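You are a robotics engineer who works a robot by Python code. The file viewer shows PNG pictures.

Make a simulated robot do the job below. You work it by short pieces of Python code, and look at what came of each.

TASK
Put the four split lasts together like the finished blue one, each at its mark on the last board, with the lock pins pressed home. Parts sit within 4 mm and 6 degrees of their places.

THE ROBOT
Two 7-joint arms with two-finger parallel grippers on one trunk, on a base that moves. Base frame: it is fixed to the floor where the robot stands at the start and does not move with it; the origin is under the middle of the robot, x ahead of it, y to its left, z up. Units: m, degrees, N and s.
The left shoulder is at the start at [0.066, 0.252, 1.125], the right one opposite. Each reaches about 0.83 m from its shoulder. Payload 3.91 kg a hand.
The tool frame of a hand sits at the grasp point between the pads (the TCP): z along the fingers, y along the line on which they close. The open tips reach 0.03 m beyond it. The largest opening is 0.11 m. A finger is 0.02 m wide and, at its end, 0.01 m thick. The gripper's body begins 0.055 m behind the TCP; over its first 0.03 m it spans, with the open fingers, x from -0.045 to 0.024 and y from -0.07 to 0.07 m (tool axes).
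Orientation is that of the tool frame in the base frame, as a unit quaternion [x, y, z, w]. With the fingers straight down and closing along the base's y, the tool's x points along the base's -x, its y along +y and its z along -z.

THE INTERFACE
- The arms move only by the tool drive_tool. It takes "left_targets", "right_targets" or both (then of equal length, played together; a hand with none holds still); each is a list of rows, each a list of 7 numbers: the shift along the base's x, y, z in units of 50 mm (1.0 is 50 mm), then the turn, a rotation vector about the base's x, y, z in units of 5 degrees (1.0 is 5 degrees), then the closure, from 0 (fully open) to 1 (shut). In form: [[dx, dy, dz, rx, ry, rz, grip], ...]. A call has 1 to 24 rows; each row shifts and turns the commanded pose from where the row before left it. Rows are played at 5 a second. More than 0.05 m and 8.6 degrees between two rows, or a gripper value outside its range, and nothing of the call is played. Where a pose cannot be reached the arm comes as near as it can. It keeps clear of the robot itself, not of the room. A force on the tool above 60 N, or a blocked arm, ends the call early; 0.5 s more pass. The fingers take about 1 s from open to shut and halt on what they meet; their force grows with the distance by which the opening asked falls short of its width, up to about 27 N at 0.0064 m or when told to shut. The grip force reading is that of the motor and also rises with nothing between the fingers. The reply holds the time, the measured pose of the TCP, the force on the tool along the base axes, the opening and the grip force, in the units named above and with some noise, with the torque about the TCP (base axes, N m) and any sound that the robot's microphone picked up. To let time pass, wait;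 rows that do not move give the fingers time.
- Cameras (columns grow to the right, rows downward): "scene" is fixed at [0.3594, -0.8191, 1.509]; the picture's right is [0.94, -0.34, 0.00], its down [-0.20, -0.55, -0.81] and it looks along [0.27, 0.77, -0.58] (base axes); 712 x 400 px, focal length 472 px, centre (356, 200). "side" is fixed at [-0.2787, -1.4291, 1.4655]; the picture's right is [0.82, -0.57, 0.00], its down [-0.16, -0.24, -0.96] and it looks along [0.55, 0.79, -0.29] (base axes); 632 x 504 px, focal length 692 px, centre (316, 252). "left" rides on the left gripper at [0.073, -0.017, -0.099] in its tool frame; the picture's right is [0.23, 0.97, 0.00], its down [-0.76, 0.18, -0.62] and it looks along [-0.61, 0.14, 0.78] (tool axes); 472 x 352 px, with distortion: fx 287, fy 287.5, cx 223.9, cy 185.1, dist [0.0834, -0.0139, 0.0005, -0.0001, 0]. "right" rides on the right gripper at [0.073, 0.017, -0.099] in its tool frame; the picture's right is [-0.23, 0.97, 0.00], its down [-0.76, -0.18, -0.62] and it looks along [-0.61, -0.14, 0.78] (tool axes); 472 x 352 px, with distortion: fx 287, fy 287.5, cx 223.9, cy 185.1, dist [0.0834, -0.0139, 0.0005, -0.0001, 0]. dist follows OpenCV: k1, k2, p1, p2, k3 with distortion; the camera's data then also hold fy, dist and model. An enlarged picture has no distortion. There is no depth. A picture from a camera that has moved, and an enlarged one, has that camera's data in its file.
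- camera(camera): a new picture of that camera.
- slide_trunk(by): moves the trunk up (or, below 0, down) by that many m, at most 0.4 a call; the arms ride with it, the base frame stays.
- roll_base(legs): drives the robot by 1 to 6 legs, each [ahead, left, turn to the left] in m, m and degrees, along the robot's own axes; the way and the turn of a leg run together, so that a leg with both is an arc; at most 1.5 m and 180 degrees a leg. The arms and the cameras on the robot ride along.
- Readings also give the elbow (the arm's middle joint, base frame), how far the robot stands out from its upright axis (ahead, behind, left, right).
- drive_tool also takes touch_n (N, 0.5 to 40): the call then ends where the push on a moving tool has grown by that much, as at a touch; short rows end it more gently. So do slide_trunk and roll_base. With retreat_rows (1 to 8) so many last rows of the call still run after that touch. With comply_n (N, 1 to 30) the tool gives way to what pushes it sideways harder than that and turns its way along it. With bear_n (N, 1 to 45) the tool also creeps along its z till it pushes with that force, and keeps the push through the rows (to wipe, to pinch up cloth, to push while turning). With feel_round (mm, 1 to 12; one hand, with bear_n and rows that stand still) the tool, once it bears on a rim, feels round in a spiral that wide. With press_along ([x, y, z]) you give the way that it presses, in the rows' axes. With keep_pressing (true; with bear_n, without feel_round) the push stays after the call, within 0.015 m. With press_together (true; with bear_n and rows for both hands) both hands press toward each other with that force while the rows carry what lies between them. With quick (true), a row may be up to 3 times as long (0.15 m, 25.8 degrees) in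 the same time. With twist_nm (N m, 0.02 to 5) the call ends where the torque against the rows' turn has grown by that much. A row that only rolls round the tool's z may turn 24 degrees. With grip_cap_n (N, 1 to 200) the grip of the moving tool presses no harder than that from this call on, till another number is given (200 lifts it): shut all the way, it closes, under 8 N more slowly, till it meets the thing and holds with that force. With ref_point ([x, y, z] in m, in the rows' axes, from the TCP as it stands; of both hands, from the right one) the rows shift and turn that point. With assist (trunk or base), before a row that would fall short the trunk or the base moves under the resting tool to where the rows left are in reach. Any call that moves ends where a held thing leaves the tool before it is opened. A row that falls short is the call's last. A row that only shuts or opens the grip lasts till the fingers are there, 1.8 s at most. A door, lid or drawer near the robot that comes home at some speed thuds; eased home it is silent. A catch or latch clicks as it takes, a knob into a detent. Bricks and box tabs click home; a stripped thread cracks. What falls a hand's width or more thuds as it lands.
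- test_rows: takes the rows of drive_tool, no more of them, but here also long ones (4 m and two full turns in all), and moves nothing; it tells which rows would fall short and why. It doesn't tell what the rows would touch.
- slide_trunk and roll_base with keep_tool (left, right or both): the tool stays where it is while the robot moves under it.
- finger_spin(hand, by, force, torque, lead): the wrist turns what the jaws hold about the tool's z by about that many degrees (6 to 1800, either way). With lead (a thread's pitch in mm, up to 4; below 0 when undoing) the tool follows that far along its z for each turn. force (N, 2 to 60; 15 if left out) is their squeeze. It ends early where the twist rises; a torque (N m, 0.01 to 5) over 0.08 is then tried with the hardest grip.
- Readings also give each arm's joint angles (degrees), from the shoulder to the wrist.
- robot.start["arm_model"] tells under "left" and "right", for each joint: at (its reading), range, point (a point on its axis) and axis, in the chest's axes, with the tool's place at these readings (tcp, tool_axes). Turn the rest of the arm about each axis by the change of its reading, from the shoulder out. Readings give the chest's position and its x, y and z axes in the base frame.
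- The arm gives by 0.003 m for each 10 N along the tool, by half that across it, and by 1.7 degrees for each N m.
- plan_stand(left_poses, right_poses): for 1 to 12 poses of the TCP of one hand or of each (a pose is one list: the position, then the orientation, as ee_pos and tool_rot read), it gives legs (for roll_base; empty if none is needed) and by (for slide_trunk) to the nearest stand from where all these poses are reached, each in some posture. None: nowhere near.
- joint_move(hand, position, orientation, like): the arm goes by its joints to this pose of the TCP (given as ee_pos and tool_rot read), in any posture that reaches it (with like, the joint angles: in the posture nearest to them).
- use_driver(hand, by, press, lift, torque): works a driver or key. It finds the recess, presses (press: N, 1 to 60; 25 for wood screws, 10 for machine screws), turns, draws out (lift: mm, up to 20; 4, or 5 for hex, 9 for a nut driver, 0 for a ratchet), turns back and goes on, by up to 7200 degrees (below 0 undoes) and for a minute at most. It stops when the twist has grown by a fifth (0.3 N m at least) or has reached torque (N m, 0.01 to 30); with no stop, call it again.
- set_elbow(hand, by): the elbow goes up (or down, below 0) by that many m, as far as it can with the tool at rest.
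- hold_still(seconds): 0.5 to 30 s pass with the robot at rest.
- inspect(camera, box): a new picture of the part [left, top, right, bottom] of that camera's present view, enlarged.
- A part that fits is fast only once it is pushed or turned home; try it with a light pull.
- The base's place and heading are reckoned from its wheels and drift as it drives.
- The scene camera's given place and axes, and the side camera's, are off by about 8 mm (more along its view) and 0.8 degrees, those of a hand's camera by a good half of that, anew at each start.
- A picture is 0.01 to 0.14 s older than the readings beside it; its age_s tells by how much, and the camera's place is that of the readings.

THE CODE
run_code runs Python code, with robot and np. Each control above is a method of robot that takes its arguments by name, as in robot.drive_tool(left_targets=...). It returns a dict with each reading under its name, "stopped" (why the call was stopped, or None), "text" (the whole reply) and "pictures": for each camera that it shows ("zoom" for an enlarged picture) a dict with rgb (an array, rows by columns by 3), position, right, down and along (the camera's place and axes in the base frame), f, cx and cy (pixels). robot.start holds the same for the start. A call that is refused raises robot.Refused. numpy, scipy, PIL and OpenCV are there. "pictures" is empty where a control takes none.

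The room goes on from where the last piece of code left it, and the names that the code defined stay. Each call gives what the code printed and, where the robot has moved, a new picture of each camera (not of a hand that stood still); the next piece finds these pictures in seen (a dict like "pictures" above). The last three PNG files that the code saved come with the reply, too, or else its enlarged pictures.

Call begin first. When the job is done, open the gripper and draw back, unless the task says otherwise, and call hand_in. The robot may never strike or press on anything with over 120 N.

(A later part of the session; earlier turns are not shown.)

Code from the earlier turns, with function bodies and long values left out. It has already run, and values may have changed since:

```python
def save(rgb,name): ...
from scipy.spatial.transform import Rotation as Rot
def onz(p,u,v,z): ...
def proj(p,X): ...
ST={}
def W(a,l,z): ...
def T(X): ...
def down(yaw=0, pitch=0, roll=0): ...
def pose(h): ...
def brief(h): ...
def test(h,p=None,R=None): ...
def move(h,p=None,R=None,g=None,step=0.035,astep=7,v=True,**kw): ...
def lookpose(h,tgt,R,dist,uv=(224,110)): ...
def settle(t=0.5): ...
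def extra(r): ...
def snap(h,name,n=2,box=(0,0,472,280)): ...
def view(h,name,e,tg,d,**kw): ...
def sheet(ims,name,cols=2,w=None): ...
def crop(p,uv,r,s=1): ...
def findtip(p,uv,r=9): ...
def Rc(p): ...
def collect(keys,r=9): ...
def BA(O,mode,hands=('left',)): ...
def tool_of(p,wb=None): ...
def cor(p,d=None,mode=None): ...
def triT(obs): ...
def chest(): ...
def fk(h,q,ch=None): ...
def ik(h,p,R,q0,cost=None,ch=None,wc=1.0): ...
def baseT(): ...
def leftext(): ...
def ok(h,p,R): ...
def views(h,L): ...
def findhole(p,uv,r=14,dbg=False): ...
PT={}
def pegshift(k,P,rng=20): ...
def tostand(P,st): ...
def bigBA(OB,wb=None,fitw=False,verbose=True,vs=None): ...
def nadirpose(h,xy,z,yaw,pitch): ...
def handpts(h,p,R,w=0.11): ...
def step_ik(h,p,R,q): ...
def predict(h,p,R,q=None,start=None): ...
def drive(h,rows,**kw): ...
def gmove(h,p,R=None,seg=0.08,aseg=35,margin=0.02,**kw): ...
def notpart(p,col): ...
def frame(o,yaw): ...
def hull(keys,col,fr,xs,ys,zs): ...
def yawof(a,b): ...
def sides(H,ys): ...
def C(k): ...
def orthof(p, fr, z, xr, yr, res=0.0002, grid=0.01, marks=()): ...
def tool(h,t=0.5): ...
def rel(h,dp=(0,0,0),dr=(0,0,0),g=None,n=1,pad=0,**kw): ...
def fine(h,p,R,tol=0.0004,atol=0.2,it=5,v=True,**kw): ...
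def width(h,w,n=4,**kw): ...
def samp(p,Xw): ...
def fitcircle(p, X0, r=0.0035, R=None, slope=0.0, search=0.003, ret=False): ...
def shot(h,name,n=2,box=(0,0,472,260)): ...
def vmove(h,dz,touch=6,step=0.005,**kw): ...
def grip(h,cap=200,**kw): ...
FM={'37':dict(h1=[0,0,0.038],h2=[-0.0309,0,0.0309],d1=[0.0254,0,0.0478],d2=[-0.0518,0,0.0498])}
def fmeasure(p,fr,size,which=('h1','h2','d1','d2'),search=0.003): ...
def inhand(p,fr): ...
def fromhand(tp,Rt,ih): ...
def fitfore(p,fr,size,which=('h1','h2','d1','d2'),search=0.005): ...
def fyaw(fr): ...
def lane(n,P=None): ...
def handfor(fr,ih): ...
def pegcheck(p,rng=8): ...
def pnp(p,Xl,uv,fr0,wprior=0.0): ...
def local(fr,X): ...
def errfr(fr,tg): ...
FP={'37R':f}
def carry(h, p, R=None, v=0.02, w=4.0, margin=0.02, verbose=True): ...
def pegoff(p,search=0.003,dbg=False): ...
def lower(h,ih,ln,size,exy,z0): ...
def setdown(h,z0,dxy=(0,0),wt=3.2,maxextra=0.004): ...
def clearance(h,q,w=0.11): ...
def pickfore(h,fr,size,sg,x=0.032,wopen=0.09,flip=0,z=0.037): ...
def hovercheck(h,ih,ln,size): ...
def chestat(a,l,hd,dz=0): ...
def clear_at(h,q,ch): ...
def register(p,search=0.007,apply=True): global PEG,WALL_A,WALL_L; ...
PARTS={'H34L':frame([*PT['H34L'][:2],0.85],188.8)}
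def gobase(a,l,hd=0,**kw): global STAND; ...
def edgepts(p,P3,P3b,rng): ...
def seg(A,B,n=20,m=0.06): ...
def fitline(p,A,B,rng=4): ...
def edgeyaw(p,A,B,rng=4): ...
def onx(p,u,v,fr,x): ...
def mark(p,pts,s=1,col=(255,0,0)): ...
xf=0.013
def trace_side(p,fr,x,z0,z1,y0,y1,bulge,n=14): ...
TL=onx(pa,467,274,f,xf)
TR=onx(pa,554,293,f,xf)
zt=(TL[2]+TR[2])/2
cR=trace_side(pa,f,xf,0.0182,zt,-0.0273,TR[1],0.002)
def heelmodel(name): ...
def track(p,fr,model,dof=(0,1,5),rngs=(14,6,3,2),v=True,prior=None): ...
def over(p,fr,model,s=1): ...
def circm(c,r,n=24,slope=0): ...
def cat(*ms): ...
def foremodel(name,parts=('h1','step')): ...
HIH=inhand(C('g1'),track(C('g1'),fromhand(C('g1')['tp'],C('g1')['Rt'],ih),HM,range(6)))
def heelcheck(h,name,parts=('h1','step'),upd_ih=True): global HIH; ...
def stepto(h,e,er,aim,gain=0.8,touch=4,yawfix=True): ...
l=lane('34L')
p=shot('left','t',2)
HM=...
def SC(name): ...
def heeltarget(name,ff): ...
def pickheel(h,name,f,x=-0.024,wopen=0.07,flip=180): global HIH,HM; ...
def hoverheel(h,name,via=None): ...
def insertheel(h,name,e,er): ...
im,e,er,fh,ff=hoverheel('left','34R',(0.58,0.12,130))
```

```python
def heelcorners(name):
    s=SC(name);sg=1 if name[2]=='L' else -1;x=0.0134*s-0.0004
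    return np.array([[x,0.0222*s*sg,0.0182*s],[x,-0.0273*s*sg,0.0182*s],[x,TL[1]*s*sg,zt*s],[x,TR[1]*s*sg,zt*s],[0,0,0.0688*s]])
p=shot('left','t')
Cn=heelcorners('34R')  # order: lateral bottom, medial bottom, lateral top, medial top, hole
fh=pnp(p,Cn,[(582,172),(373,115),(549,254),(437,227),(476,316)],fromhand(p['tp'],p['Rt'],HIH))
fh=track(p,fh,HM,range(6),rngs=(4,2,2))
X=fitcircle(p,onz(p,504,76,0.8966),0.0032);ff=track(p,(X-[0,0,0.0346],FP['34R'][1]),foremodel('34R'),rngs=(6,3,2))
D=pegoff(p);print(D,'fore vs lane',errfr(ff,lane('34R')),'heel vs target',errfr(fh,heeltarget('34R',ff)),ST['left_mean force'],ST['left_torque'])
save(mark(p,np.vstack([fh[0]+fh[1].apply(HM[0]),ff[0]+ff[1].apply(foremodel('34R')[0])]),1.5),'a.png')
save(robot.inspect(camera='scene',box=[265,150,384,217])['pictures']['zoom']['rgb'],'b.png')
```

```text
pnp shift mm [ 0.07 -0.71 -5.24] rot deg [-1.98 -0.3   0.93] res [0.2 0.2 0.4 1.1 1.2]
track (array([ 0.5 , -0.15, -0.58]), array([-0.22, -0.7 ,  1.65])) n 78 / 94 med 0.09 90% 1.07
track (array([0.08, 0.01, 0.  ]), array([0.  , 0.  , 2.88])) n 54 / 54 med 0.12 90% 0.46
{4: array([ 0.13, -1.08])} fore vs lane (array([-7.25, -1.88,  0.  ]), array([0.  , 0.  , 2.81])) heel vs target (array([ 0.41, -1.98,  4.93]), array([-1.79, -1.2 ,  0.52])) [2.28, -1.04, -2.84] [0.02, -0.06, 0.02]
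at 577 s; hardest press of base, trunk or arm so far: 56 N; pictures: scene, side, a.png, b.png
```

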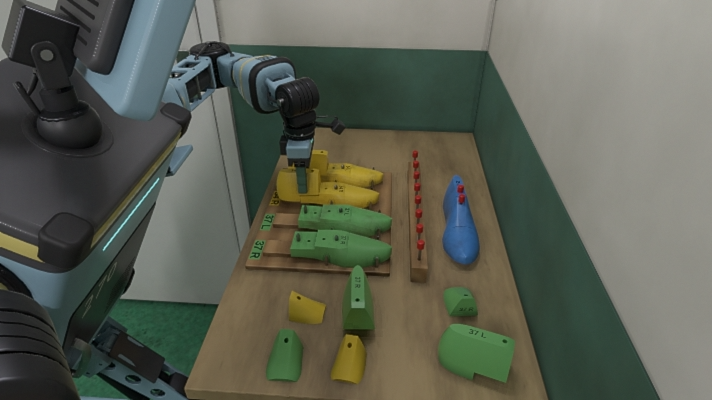

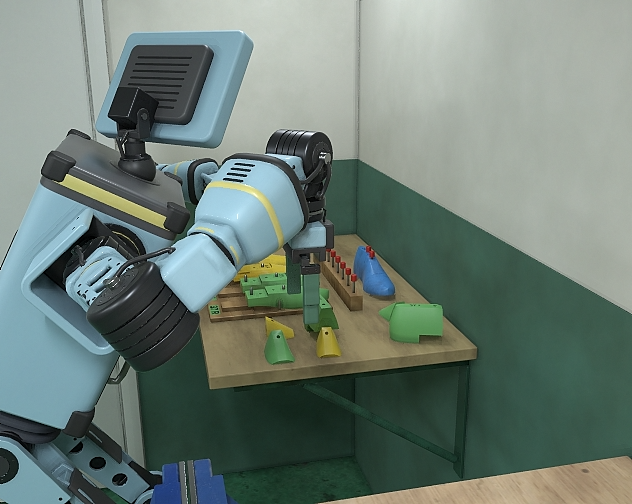

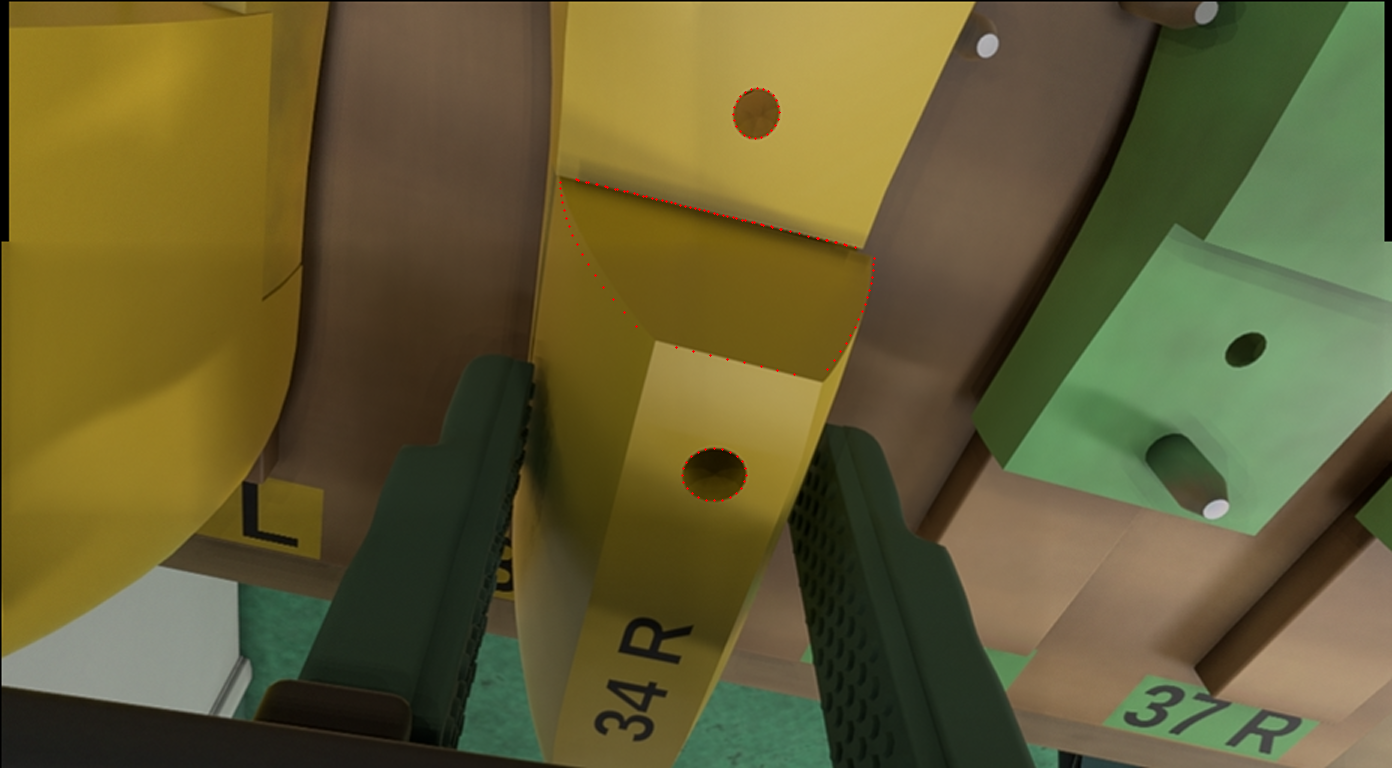

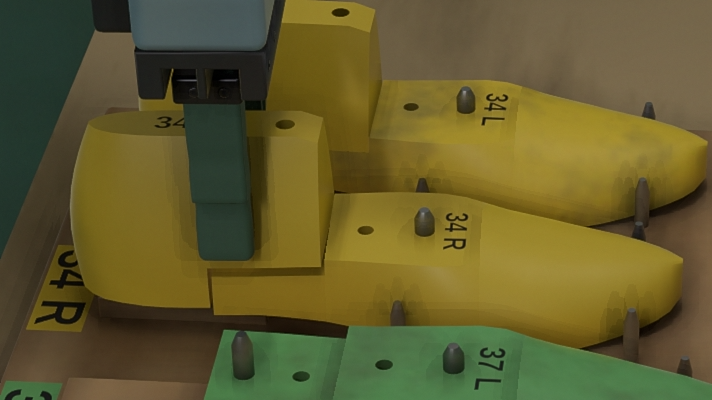

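```python
HIH=inhand(p,fh);FP['34R']=ff
dw=ff[0]+ff[1].apply([-0.0476,0,0.035])
r=rel('left',W(0.007,0.003,0),W(1.0,0.7,-2.7),n=8,touch_n=8,ref_point=[float(x) for x in dw-pose('left')[0]])
p=shot('left','t')
fh=track(p,fromhand(p['tp'],p['Rt'],HIH),HM,range(6),rngs=(6,3,2))
g=lane('34R');X=fitcircle(p,g[0]+[0,0,0.0346],0.0032,search=0.005);ff=track(p,(X-[0,0,0.0346],g[1]),foremodel('34R'),rngs=(6,3,2))
D=pegoff(p);print(D,'fore vs lane',errfr(ff,lane('34R')),'heel vs target',errfr(fh,heeltarget('34R',ff)),ST['left_mean force'],ST['left_torque'])
save(mark(p,np.vstack([fh[0]+fh[1].apply(HM[0]),ff[0]+ff[1].apply(foremodel('34R')[0])]),1.5),'a.png')
save(robot.inspect(camera='scene',box=[265,150,384,217])['pictures']['zoom']['rgb'],'b.png')
```

```text
track (array([-0.54,  0.21, -0.08]), array([ 0.19,  0.41, -0.9 ])) n 84 / 94 med 0.11 90% 1.12
track (array([0.12, 0.  , 0.  ]), array([ 0.  ,  0.  , -0.43])) n 54 / 54 med 0.14 90% 0.54
{3: array([-0.29, -0.49]), 4: array([-0.33, -0.51])} fore vs lane (array([-1.63, -0.5 ,  0.  ]), array([ 0.  ,  0.  , -0.43])) heel vs target (array([-0.33, -1.36,  4.05]), array([-0.86, -0.05,  0.22])) [0.49, -0.05, -1.64] [-0.01, -0.04, 0.0]
at 579 s; hardest press of base, trunk or arm so far: 56 N; pictures: scene, left, side, a.png, b.png
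```

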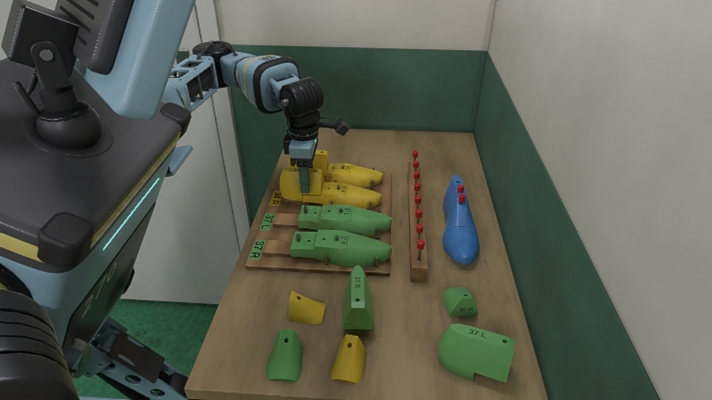

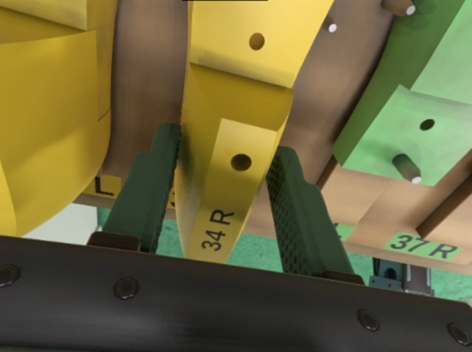

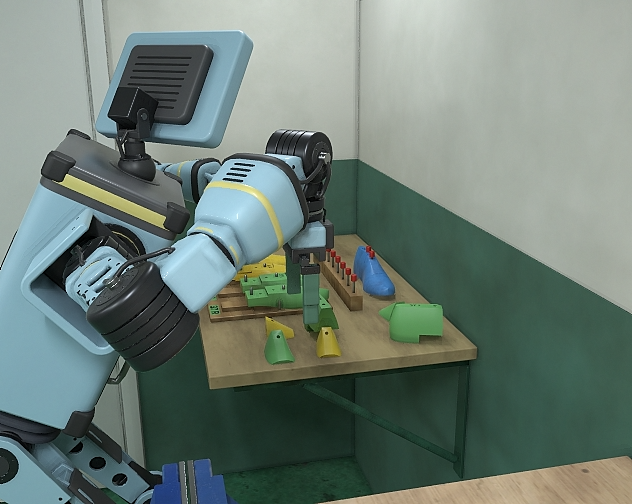

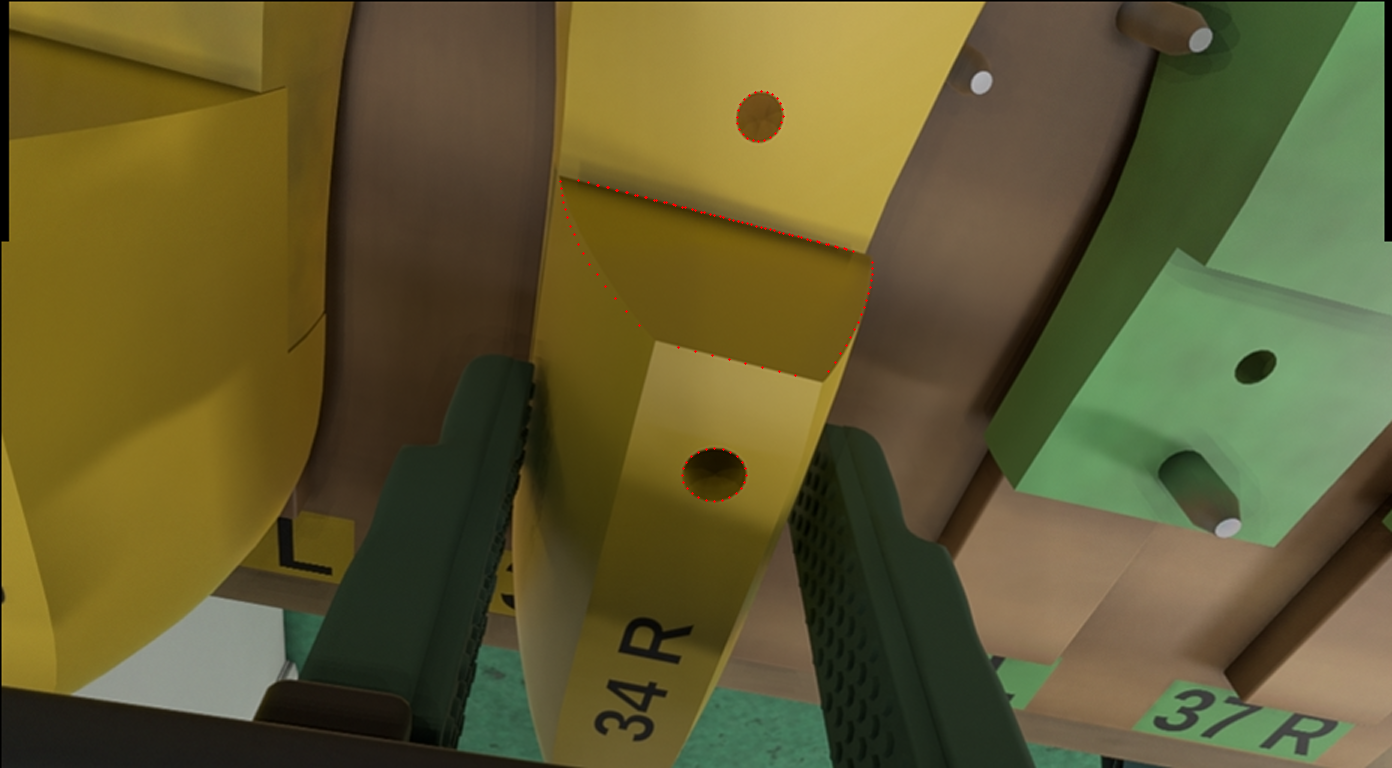

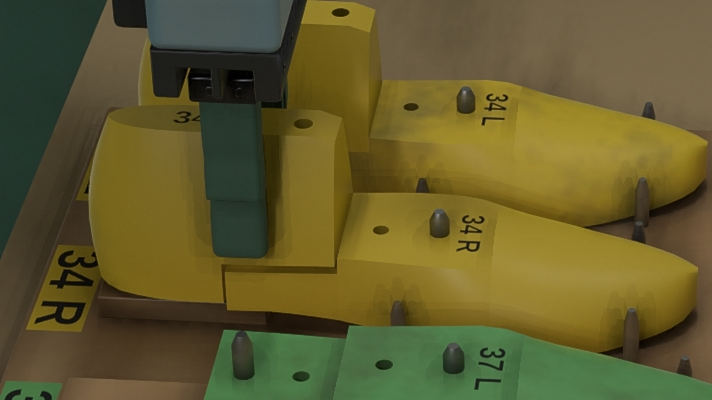

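```python
r=rel('left',W(0.0012,0.0003,-0.001),n=2,touch_n=6)
r=rel('left',(0,0,-0.006),n=6,touch_n=6);settle();print(ST['left_mean force'],brief('left'))
save(robot.inspect(camera='scene',box=[265,150,384,217])['pictures']['zoom']['rgb'],'b.png')
width('left',0.06,n=4)
r=vmove('left',0.075,touch=5,step=0.005)
width('left',0.11)
gmove('left',W(0.50,0.30,1.01),down(180))
p=shot('left','t');register(p)
for n in('34R','34L'): FP[n]=track(p,lane(n),foremodel(n,('h1','d1')),rngs=(8,4,2));print(n,errfr(FP[n],lane(n)))
save(p['rgb'],'a.png')
save(robot.inspect(camera='scene',box=[265,150,384,217])['pictures']['zoom']['rgb'],'c.png')
```

```text
>> stopped in row 6 (left hand): the force on the tool changed by as much as was asked; the commanded pose now lies on the row's line, as far along as the tool got ["stopped in row 6 (left hand): the force on the tool changed by as much as was asked; the commanded pose now lies on the row's line, as far along as the tool got"]
[0.44, 0.12, -1.95] left T=[0.4642 0.3013 0.9289] yaw,pitch,roll=-179.48,0.69,-1.15 w=0.0465 gf=27.2 F=[0.7, -0.1, -1.7] tq=[-0.03, -0.01, -0.03] elb=[0.222 0.483 1.121] q=[131.0, 89.3, -102.6, 132.7, -90.3, 91.3, 44.0]
width 0.0604 gf 0.0 F [-0.2, 0.3, -0.3]
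left T=[0.4658 0.3011 1.005 ] yaw,pitch,roll=-179.48,0.69,-1.15 w=0.0604 gf=0.0 F=[0.1, 1.1, -0.4] tq=[-0.01, 0.01, 0.03] elb=[0.228 0.488 1.131] q=[136.5, 87.6, -93.1, 130.7, -79.9, 102.2, 44.6]
width 0.1099 gf 0.0 F [0.1, -0.1, 0.3]
left T=[0.5    0.3008 1.0093] yaw,pitch,roll=-179.96,0.13,-0.09 w=0.1099 gf=0.0 F=[0.5, 0.3, 0.8] tq=[-0.02, 0.0, 0.0] elb=[0.257 0.481 1.14 ] q=[135.0, 82.8, -92.4, 124.0, -80.2, 100.8, 42.2] err=1.1mm 0.17deg
register [1, 2, 3, 4, 5, 6] t mm [-0.26 -0.45] deg 0.064 res 0.23
track (array([-0.4 ,  0.14,  0.  ]), array([ 0.  ,  0.  , -0.91])) n 40 / 40 med 0.09 90% 0.18
34R (array([-0.4 ,  0.14,  0.  ]), array([ 0.  ,  0.  , -0.91]))
track (array([-0.  , -0.12,  0.  ]), array([  0.  ,   0.  , -23.91])) n 24 / 40 med 0.03 90% 0.05
34L (array([-0.  , -0.12,  0.  ]), array([  0.  ,   0.  , -23.91]))
at 590 s; hardest press of base, trunk or arm so far: 56 N; pictures: scene, left, side, b.png, a.png, c.png
```

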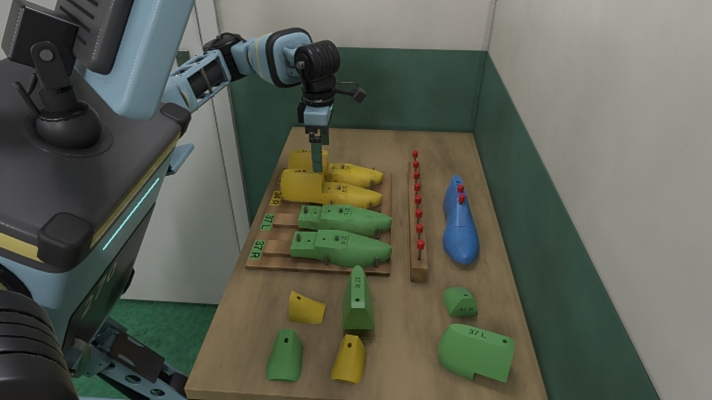

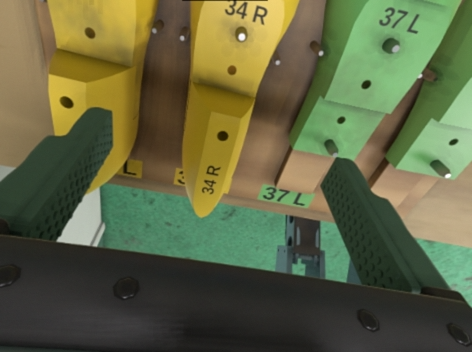

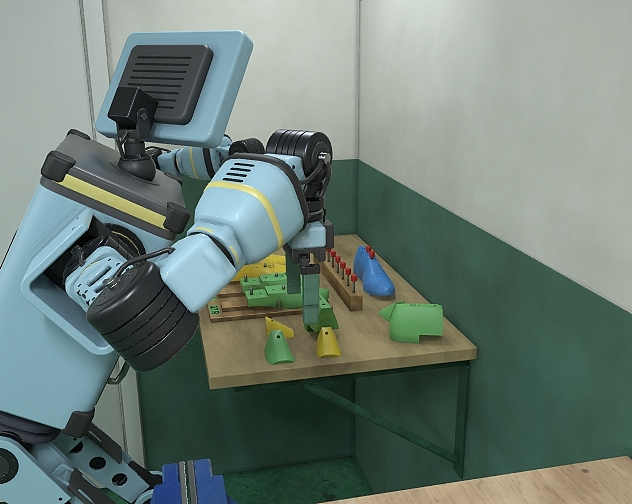

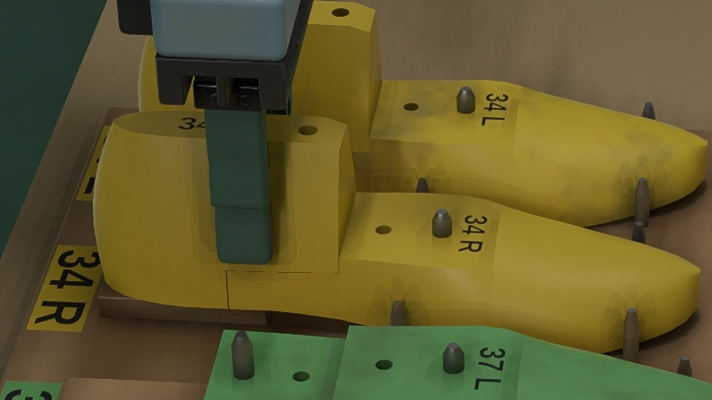

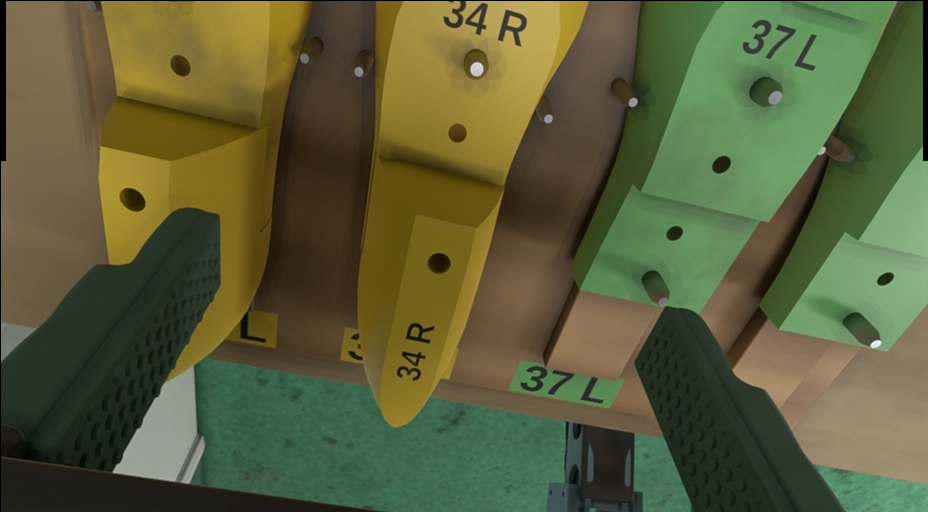

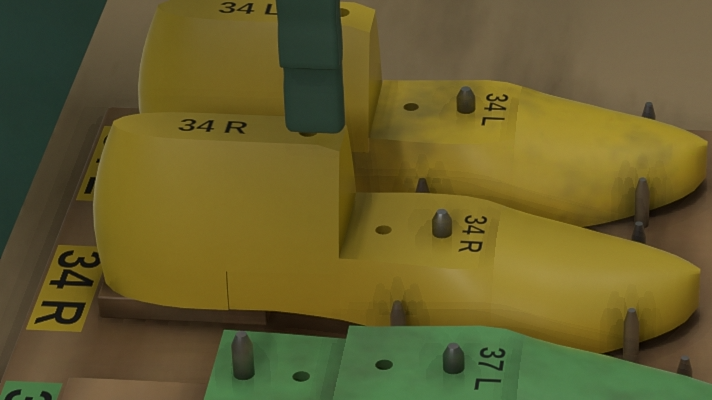

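```python
l=lane('34L');FP['34L']=(l[0]+W(0,-0.0001,0),l[1])
q=C('g1');fq=track(q,fromhand(q['tp'],q['Rt'],(HIH[0]+HIH[1].apply([0,0.0005,0.0056]),HIH[1]*Rot.from_rotvec([2,0.5,-1],degrees=True))),HM,range(6),rngs=(14,8,4,2))
for it in range(2):
    c=trace_side(q,fq,xf,0.0182,zt,0.0273,-TR[1],0.0016);zs=np.linspace(0.0182,zt,8);print(np.polyval(c,zs),-np.polyval(cR,zs))
    cR=-c;HM=heelmodel('34R');fq=track(q,fq,HM,range(6),rngs=(3,2))
def score(p,fr,model):
    P,Pb=model;a=fr[0]+fr[1].apply(P);u,n,w=edgepts(p,a,fr[0]+fr[1].apply(Pb),2.5);d=np.abs(((proj(p,a)-u)*n).sum(1))
    return float((w*np.exp(-0.5*(d/0.6)**2)).sum()/len(P))
def rtrack(p,fr,model,good=0.55,v=True):
    f=track(p,fr,model,range(6),rngs=(4,3,2),v=False);sc=score(p,f,model)
    if sc<good:
        best=(sc,f)
        for dz in(0,-3,-6,-9):
            for ro,pi in((0,0),(2,0),(-2,0),(0,3),(0,-3)):
                g=(fr[0]+fr[1].apply([0,0,dz/1000]),fr[1]*Rot.from_rotvec([ro,pi,0],degrees=True))
                g=track(p,g,model,range(6),rngs=(14,7,3,2),v=False);s=score(p,g,model)
                if s>best[0]: best=(s,g)
            if best[0]>good+0.1: break
        sc,f=best
    if v: print('rtrack score',round(sc,2),errfr(f,fr))
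    return f,sc
def heelcheck(h,name,parts=('h1','step'),strict=True):
    global HIH
    p=shot(h,'t');f0=fromhand(p['tp'],p['Rt'],HIH)
    if strict: fh,sc=rtrack(p,f0,HM)
    else: fh,sc=f0,1
    FMo=foremodel(name,parts);X=fitcircle(p,FP[name][0]+FP[name][1].apply(FM[name[:2]]['h1']),0.0032,search=0.004)
    ff=track(p,(X-[0,0,FM[name[:2]]['h1'][2]],FP[name][1]),FMo,rngs=(4,3,2),v=False);sf=score(p,ff,FMo)
    im=mark(p,np.vstack([fh[0]+fh[1].apply(HM[0]),ff[0]+ff[1].apply(FMo[0])]))
    if sc<0.5 or sf<0.5: save(im,'a.png');raise RuntimeError(f'poor fit {sc} {sf}')
    HIH=inhand(p,fh)
    tg=heeltarget(name,ff);dow=np.array([FM[name[:2]]['d2'][0]-FM[name[:2]]['h2'][0],0,0.0182*SC(name)])
    e=(local(tg,fh[0]+fh[1].apply(dow))-dow)*1000;er=errfr(fh,tg)[1]
    print('  ERR at dowel',e.round(2),'rot',er,'fore',errfr(ff,FP[name])[0][:2],round(sf,2),'F',ST[h+'_mean force'],'w',ST[h+'_gripper_width'])
    return im,e,er,fh,ff
def stepto(h,e,er,aim,gain=0.8,touch=4,tilt=False):
    d=np.array([gain*(aim[0]-e[0]),gain*(aim[1]-e[1]),aim[2]-e[2]])/1000
    assert np.abs(d[:2]).max()<0.0035 and np.abs(er).max()<5,(d,er)
    dr=np.array([-er[0]*0.8*(tilt and abs(er[0])>0.6),-er[1]*0.8*(tilt and abs(er[1])>0.6),-er[2]*0.8*(abs(er[2])>0.2)])
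    kw={'ref_point':[0,0,-0.033]} if dr.any() else {}
    return rel(h,W(*d),W(*dr),n=max(2,int(abs(d[2])/0.0015)),touch_n=touch,**kw)
def insertheel(h,name,e,er):
    r=stepto(h,e,er,[-0.8,0,max(25.5,e[2]-5)],tilt=True);im,e,er,fh,ff=heelcheck(h,name)
    for aim in([-0.8,0,22],[-0.7,0,15],[-0.4,0,10]):
        if aim[2]==15:
            for k in range(3):
                if -1.7<e[0]<-0.1 and abs(e[1])<0.9 and abs(er[2])<0.4: break
                r=stepto(h,e,er,[-0.8,0,max(e[2]-0.5,21.5)]);im,e,er,fh,ff=heelcheck(h,name)
        r=stepto(h,e,er,aim)
        im,e,er,fh,ff=heelcheck(h,name);save(im,'a.png')
        if r['stopped'] or ST[h+'_mean force'][2]>0.5: return False,e,er
    r=stepto(h,e,er,[-0.3,0,4],gain=0.5)
    im,e,er,fh,ff=heelcheck(h,name,strict=False);save(im,'a.png')
    if r['stopped']: return False,e,er
    r=rel(h,(0,0,-(e[2]+2.5)/1000),n=5,touch_n=6)
    im,e,er,fh,ff=heelcheck(h,name,strict=False);save(im,'a.png')
    return True,e,er
print(score(q,fq,HM))
gmove('left',W(0.58,0.08,1.02),down(130));gmove('left',W(0.607,-0.05,1.0),down(93.5))
p=shot('left','t');HM=heelmodel('37R');PARTS['H37R']=track(p,PARTS['H37R'],HM);print(score(p,PARTS['H37R'],HM))
pickheel('left','37R',PARTS['H37R'],x=-0.024,wopen=0.072)
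```

```text
track (array([-0.43,  0.19,  0.26]), array([ 0.21,  0.47, -1.62])) n 88 / 94 med 0.12 90% 1.12
[0.0274 0.026  0.0243 0.0223 0.0199 0.0172 0.0141 0.0107] [0.0271 0.026  0.0247 0.0229 0.0207 0.018  0.0145 0.0104]
track (array([0.01, 0.01, 0.01]), array([ 0.  , -0.01,  0.01])) n 94 / 94 med 0.09 90% 0.38
[0.0274 0.026  0.0243 0.0223 0.0199 0.0171 0.0141 0.0107] [0.0274 0.026  0.0243 0.0223 0.0199 0.0172 0.0141 0.0107]
track (array([0.  , 0.01, 0.02]), array([0.  , 0.  , 0.01])) n 94 / 94 med 0.09 90% 0.38
0.8904362933254178
left T=[0.5786 0.0812 1.0195] yaw,pitch,roll=129.87,-0.07,0.09 w=0.1099 gf=0.1 F=[-0.2, -0.2, 0.1] tq=[0.0, -0.01, -0.01] elb=[0.447 0.358 1.184] q=[132.3, 42.8, -91.5, 112.1, -77.4, 93.6, 19.5] err=1.9mm 0.18deg
left T=[ 0.6068 -0.0484  0.9997] yaw,pitch,roll=93.75,-0.19,0.13 w=0.1099 gf=0.2 F=[0.1, -0.3, -0.4] tq=[-0.01, 0.0, 0.0] elb=[0.505 0.238 1.18 ] q=[127.1, 20.6, -91.4, 96.5, -80.7, 90.8, -10.4] err=1.7mm 0.34deg
track (array([-0.17, -0.22,  0.  ]), array([ 0.  ,  0.  , -0.05])) n 93 / 94 med 0.24 90% 0.75
0.8383243959244624
left T=[ 0.6081 -0.0475  0.9888] yaw,pitch,roll=93.75,-0.19,0.13 w=0.1099 gf=0.0 F=[-0.2, 1.1, 0.2] tq=[0.02, 0.0, 0.01] elb=[0.505 0.247 1.174] q=[126.1, 20.9, -92.0, 96.7, -81.9, 89.8, -10.5] err=1.0mm 0.34deg
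width 0.0715 gf 0.1 F [0.6, 0.1, 0.2]
fine it=1 err [-1.04 -0.71  1.21] [-0.22 -0.11  0.27] F [0.01, 0.06, -0.26]
left T=[ 0.6088 -0.0456  0.9326] yaw,pitch,roll=93.18,0.23,0.12 w=0.0715 gf=0.0 F=[-0.1, 0.9, -0.7] tq=[0.01, 0.03, 0.01] elb=[0.509 0.244 1.144] q=[121.1, 20.7, -95.2, 97.1, -87.1, 85.9, -10.6]
track (array([-0.61, -0.18,  0.  ]), array([ 0.  ,  0.  , -0.05])) n 93 / 94 med 0.19 90% 0.49
track (array([ 0.08, -0.05, -0.06]), array([-0.04, -0.13,  0.03])) n 93 / 94 med 0.1 90% 0.44
track (array([ 0.22, -0.34,  0.  ]), array([0.  , 0.  , 0.04])) n 93 / 94 med 0.14 90% 0.91
track (array([ 0.09, -0.12,  0.02]), array([-0.17, -0.15,  0.02])) n 93 / 94 med 0.07 90% 0.67
tcp in part [-0.0234  0.0023  0.0528] [-0.0233  0.0022  0.0529]
width 0.0538 gf 26.7 F [0.17, 0.12, -0.12] tq [-0.03, -0.01, 0.01]
track (array([-0.08,  1.42,  0.  ]), array([0.  , 0.  , 0.21])) n 94 / 94 med 0.15 90% 0.78
track (array([ 0.06, -0.13,  0.01]), array([-0.18, -0.1 ,  0.04])) n 93 / 94 med 0.09 90% 0.57
[-0.02, 0.02, -2.57] [-0.02, 0.02, 0.01] 0.0539
track (array([-1.05,  0.06,  3.16]), array([-0.52,  2.54, -1.18])) n 51 / 94 med 0.03 90% 1.15
at 609 s; hardest press of base, trunk or arm so far: 56 N; pictures: scene, left, side, a.png
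```

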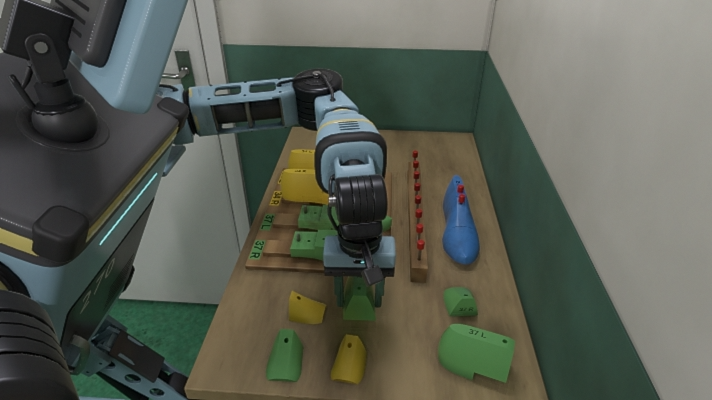

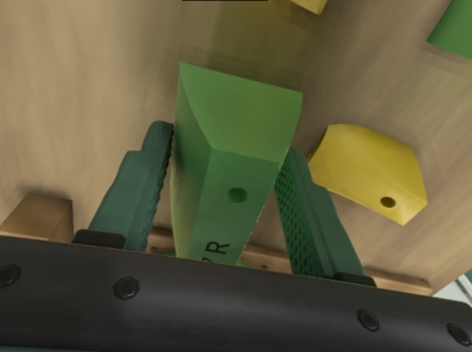

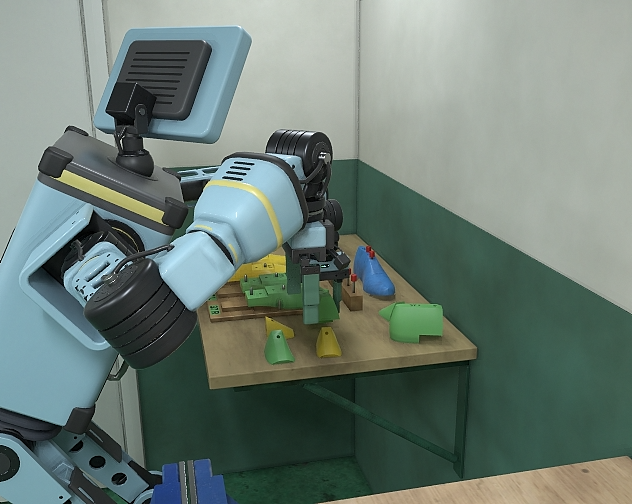

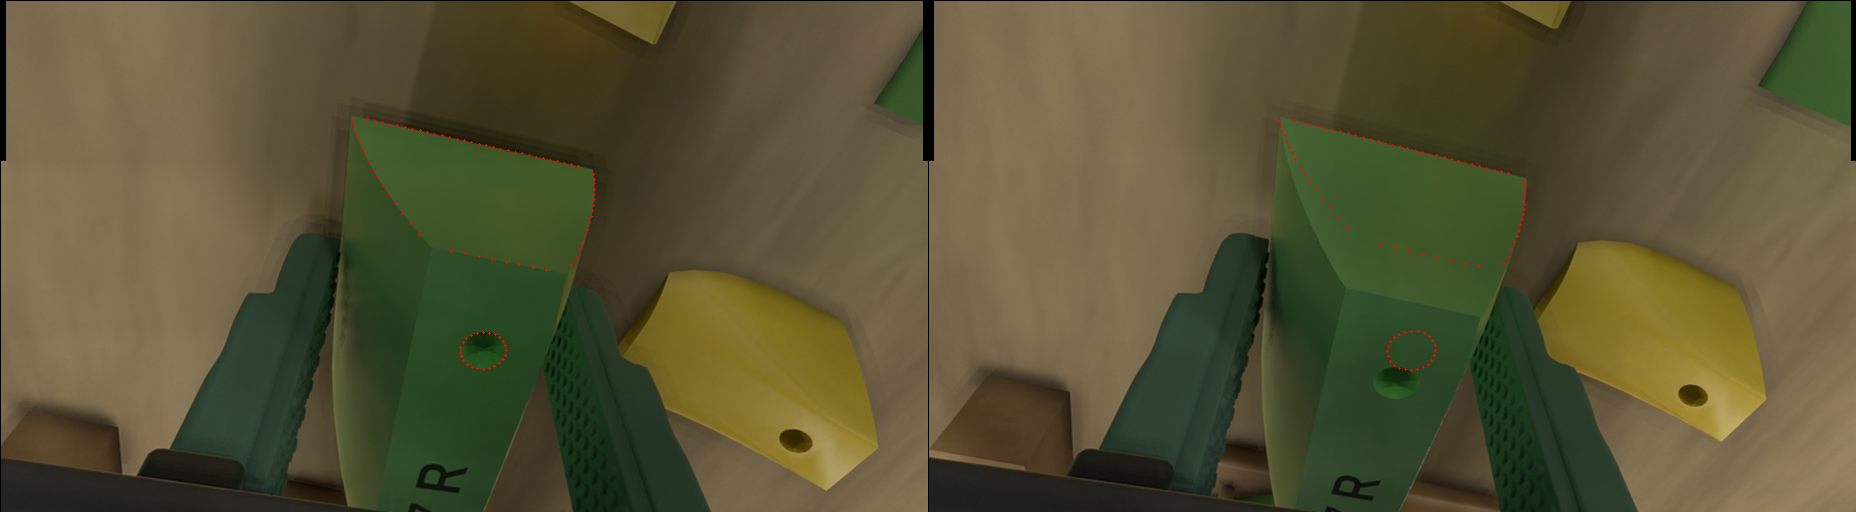

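```python
def meanwrench(h,n=20):
    Fs=[];Ts=[]
    for i in range(n): settle(0.5);Fs.append(ST[h+'_mean force']);Ts.append(ST[h+'_torque'])
    F=np.mean(Fs,0);Tq=np.mean(Ts,0);return F,Tq,np.array([-Tq[1],Tq[0],0])/F[2]
F,Tq,c=meanwrench('left',24);print(F,Tq,'com offset from tcp (part axes) mm',1000*PARTS['H37R'][1].inv().apply(c))
p=shot('left','t');fh=pnp(p,heelcorners('37R'),[(598,178),(352,117),(550,316),(418,288),(467,382)],fromhand(p['tp'],p['Rt'],HIH))
fh=track(p,fh,HM,range(6),rngs=(4,2));print(errfr(fh,PARTS['H37R']),score(p,fh,HM))
save(over(p,fh,HM),'a.png')
```

```text
[ 0.0525 -0.0758 -2.5783] [-0.0446  0.0121  0.0021] com offset from tcp (part axes) mm [-17.8793  -1.1359   0.    ]
pnp shift mm [ 3.44 -0.89 -1.91] rot deg [-0.76 -9.36  0.23] res [1.7 1.4 0.2 0.6 0.7]
track (array([ 0.4 , -0.16,  0.82]), array([-0.25, -0.04,  0.13])) n 93 / 94 med 0.08 90% 1.03
(array([ 3.63, -0.28, 21.2 ]), array([-1.81, -7.02, -0.47])) 0.8263945820458649
at 622 s; hardest press of base, trunk or arm so far: 56 N; pictures: scene, side, a.png
```

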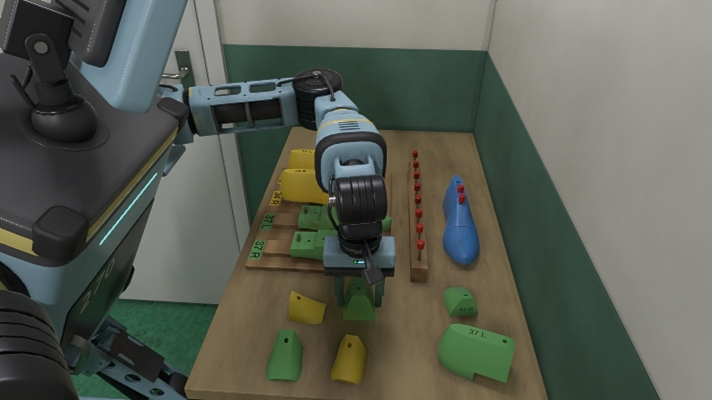

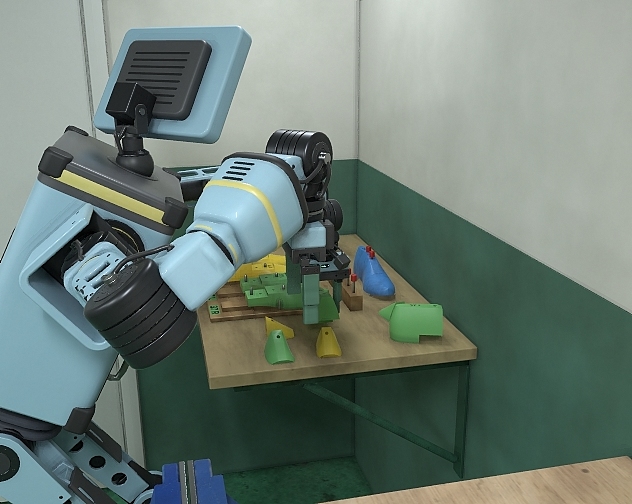

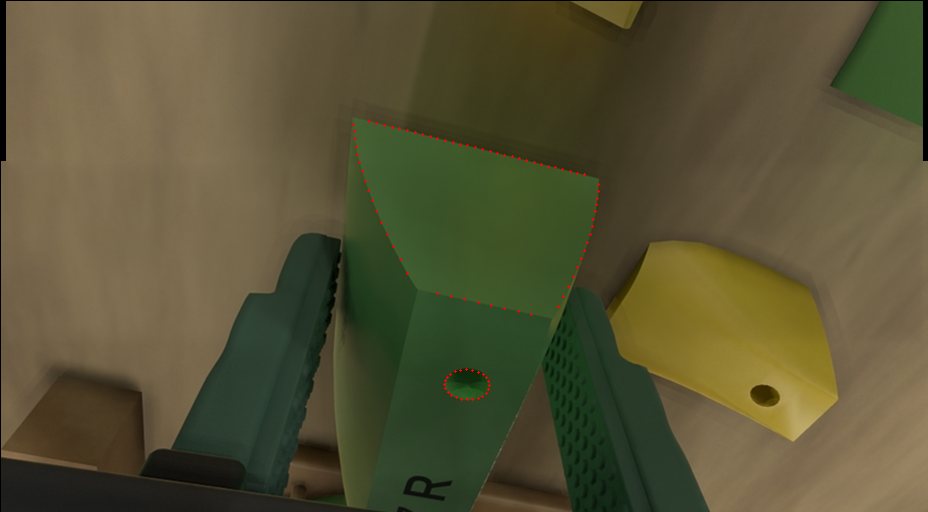

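```python
HIH=inhand(p,fh);pt,Rt=handfor(PARTS['H37R'],HIH)
carry('left',pt+[0,0,0.015],Rt,w=2);tp,_=fine('left',pt+[0,0,0.012],Rt,tol=0.001,it=1)
setdown('left',tp[2]-pt[2],wt=2.6,maxextra=0.005)
width('left',0.066,n=5)
r=vmove('left',0.075,touch=4)
p=shot('left','t');f=track(p,PARTS['H37R'],HM,rngs=(14,7,3,2));print(score(p,f,HM));PARTS['H37R']=f
save(over(p,f,HM),'b.png')
assert score(p,f,HM)>0.6
pickheel('left','37R',f,x=-0.038,wopen=0.072)
```

```text
left T=[ 0.6082 -0.051   0.9209] yaw,pitch,roll=93.88,7.05,-1.41 w=0.0539 gf=25.5 F=[0.0, 0.2, -1.8] tq=[-0.03, 0.01, -0.01] elb=[0.515 0.219 1.151] q=[122.5, 16.0, -98.9, 94.8, -88.5, 88.9, -7.6] err=2.9
fine it=1 err [ 0.98  0.56 -0.48] [ 0.18  0.31 -0.31] F [-0.21, -0.18, -2.51]
[ 0.6053 -0.0503  0.9033] [0.08, -0.18, -2.62]
[ 0.6055 -0.0502  0.9026] [0.37, -0.15, -2.06] [-0.04, 0.04, 0.0]
[ 0.605  -0.0507  0.9035] [0.69, -0.28, -0.4] [0.03, 0.04, 0.01]
width 0.0655 gf 0.1 F [-0.1, -0.2, 0.4]
left T=[ 0.6049 -0.0523  0.9784] yaw,pitch,roll=94.17,7.05,-2.00 w=0.0655 gf=0.1 F=[0.2, 0.0, -0.4] tq=[0.0, 0.02, 0.02] elb=[0.513 0.218 1.178] q=[127.0, 16.4, -94.7, 95.5, -84.2, 93.8, -7.5]
track (array([-0.88, -0.52,  0.  ]), array([0.  , 0.  , 0.23])) n 93 / 94 med 0.29 90% 0.94
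0.7470018811737554
left T=[ 0.6062 -0.0322  0.988 ] yaw,pitch,roll=93.50,-0.13,-0.19 w=0.0655 gf=0.1 F=[-0.2, -0.2, 0.2] tq=[0.0, -0.03, -0.01] elb=[0.5   0.257 1.175] q=[126.4, 23.4, -92.6, 99.0, -82.0, 89.6, -10.9] err=0.8mm 0.33deg
width 0.0715 gf 0.0 F [-0.3, 0.4, 0.6]
fine it=1 err [-0.85 -0.27  0.85] [ 0.08 -0.25  0.14] F [-0.09, -0.2, -0.11]
left T=[ 0.6075 -0.0319  0.9323] yaw,pitch,roll=93.50,0.04,0.25 w=0.0715 gf=0.0 F=[0.2, -0.8, 0.6] tq=[-0.01, 0.01, 0.0] elb=[0.501 0.256 1.147] q=[121.2, 23.2, -95.4, 99.0, -87.0, 85.6, -10.9]
track (array([ 0.43, -0.06,  0.  ]), array([ 0.  ,  0.  , -0.22])) n 94 / 94 med 0.18 90% 0.72
track (array([0.13, 0.1 , 0.59]), array([-0.06, -0.02, -0.07])) n 94 / 94 med 0.13 90% 0.33
track (array([-1.11,  0.14,  0.  ]), array([0.  , 0.  , 0.34])) n 93 / 94 med 0.47 90% 1.13
track (array([0.27, 0.27, 0.81]), array([-0.02, -0.06, -0.31])) n 92 / 94 med 0.13 90% 0.37
tcp in part [-0.0376  0.0025  0.0543] [-0.0378  0.002   0.0535]
width 0.0538 gf 26.2 F [0.06, 0.27, 0.16] tq [-0.01, -0.01, 0.0]
track (array([0.57, 2.12, 0.  ]), array([0.  , 0.  , 0.03])) n 93 / 94 med 0.19 90% 0.54
track (array([ 0.03, -0.11, -0.25]), array([-0.04, -0.15,  0.06])) n 93 / 94 med 0.12 90% 0.39
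[0.27, 0.1, -2.56] [0.01, 0.0, 0.01] 0.0538
track (array([-0.01, -0.01,  0.04]), array([-0.03,  0.01, -0.02])) n 93 / 94 med 0.14 90% 0.38
at 649 s; hardest press of base, trunk or arm so far: 56 N; pictures: scene, left, side, b.png, a.png
```

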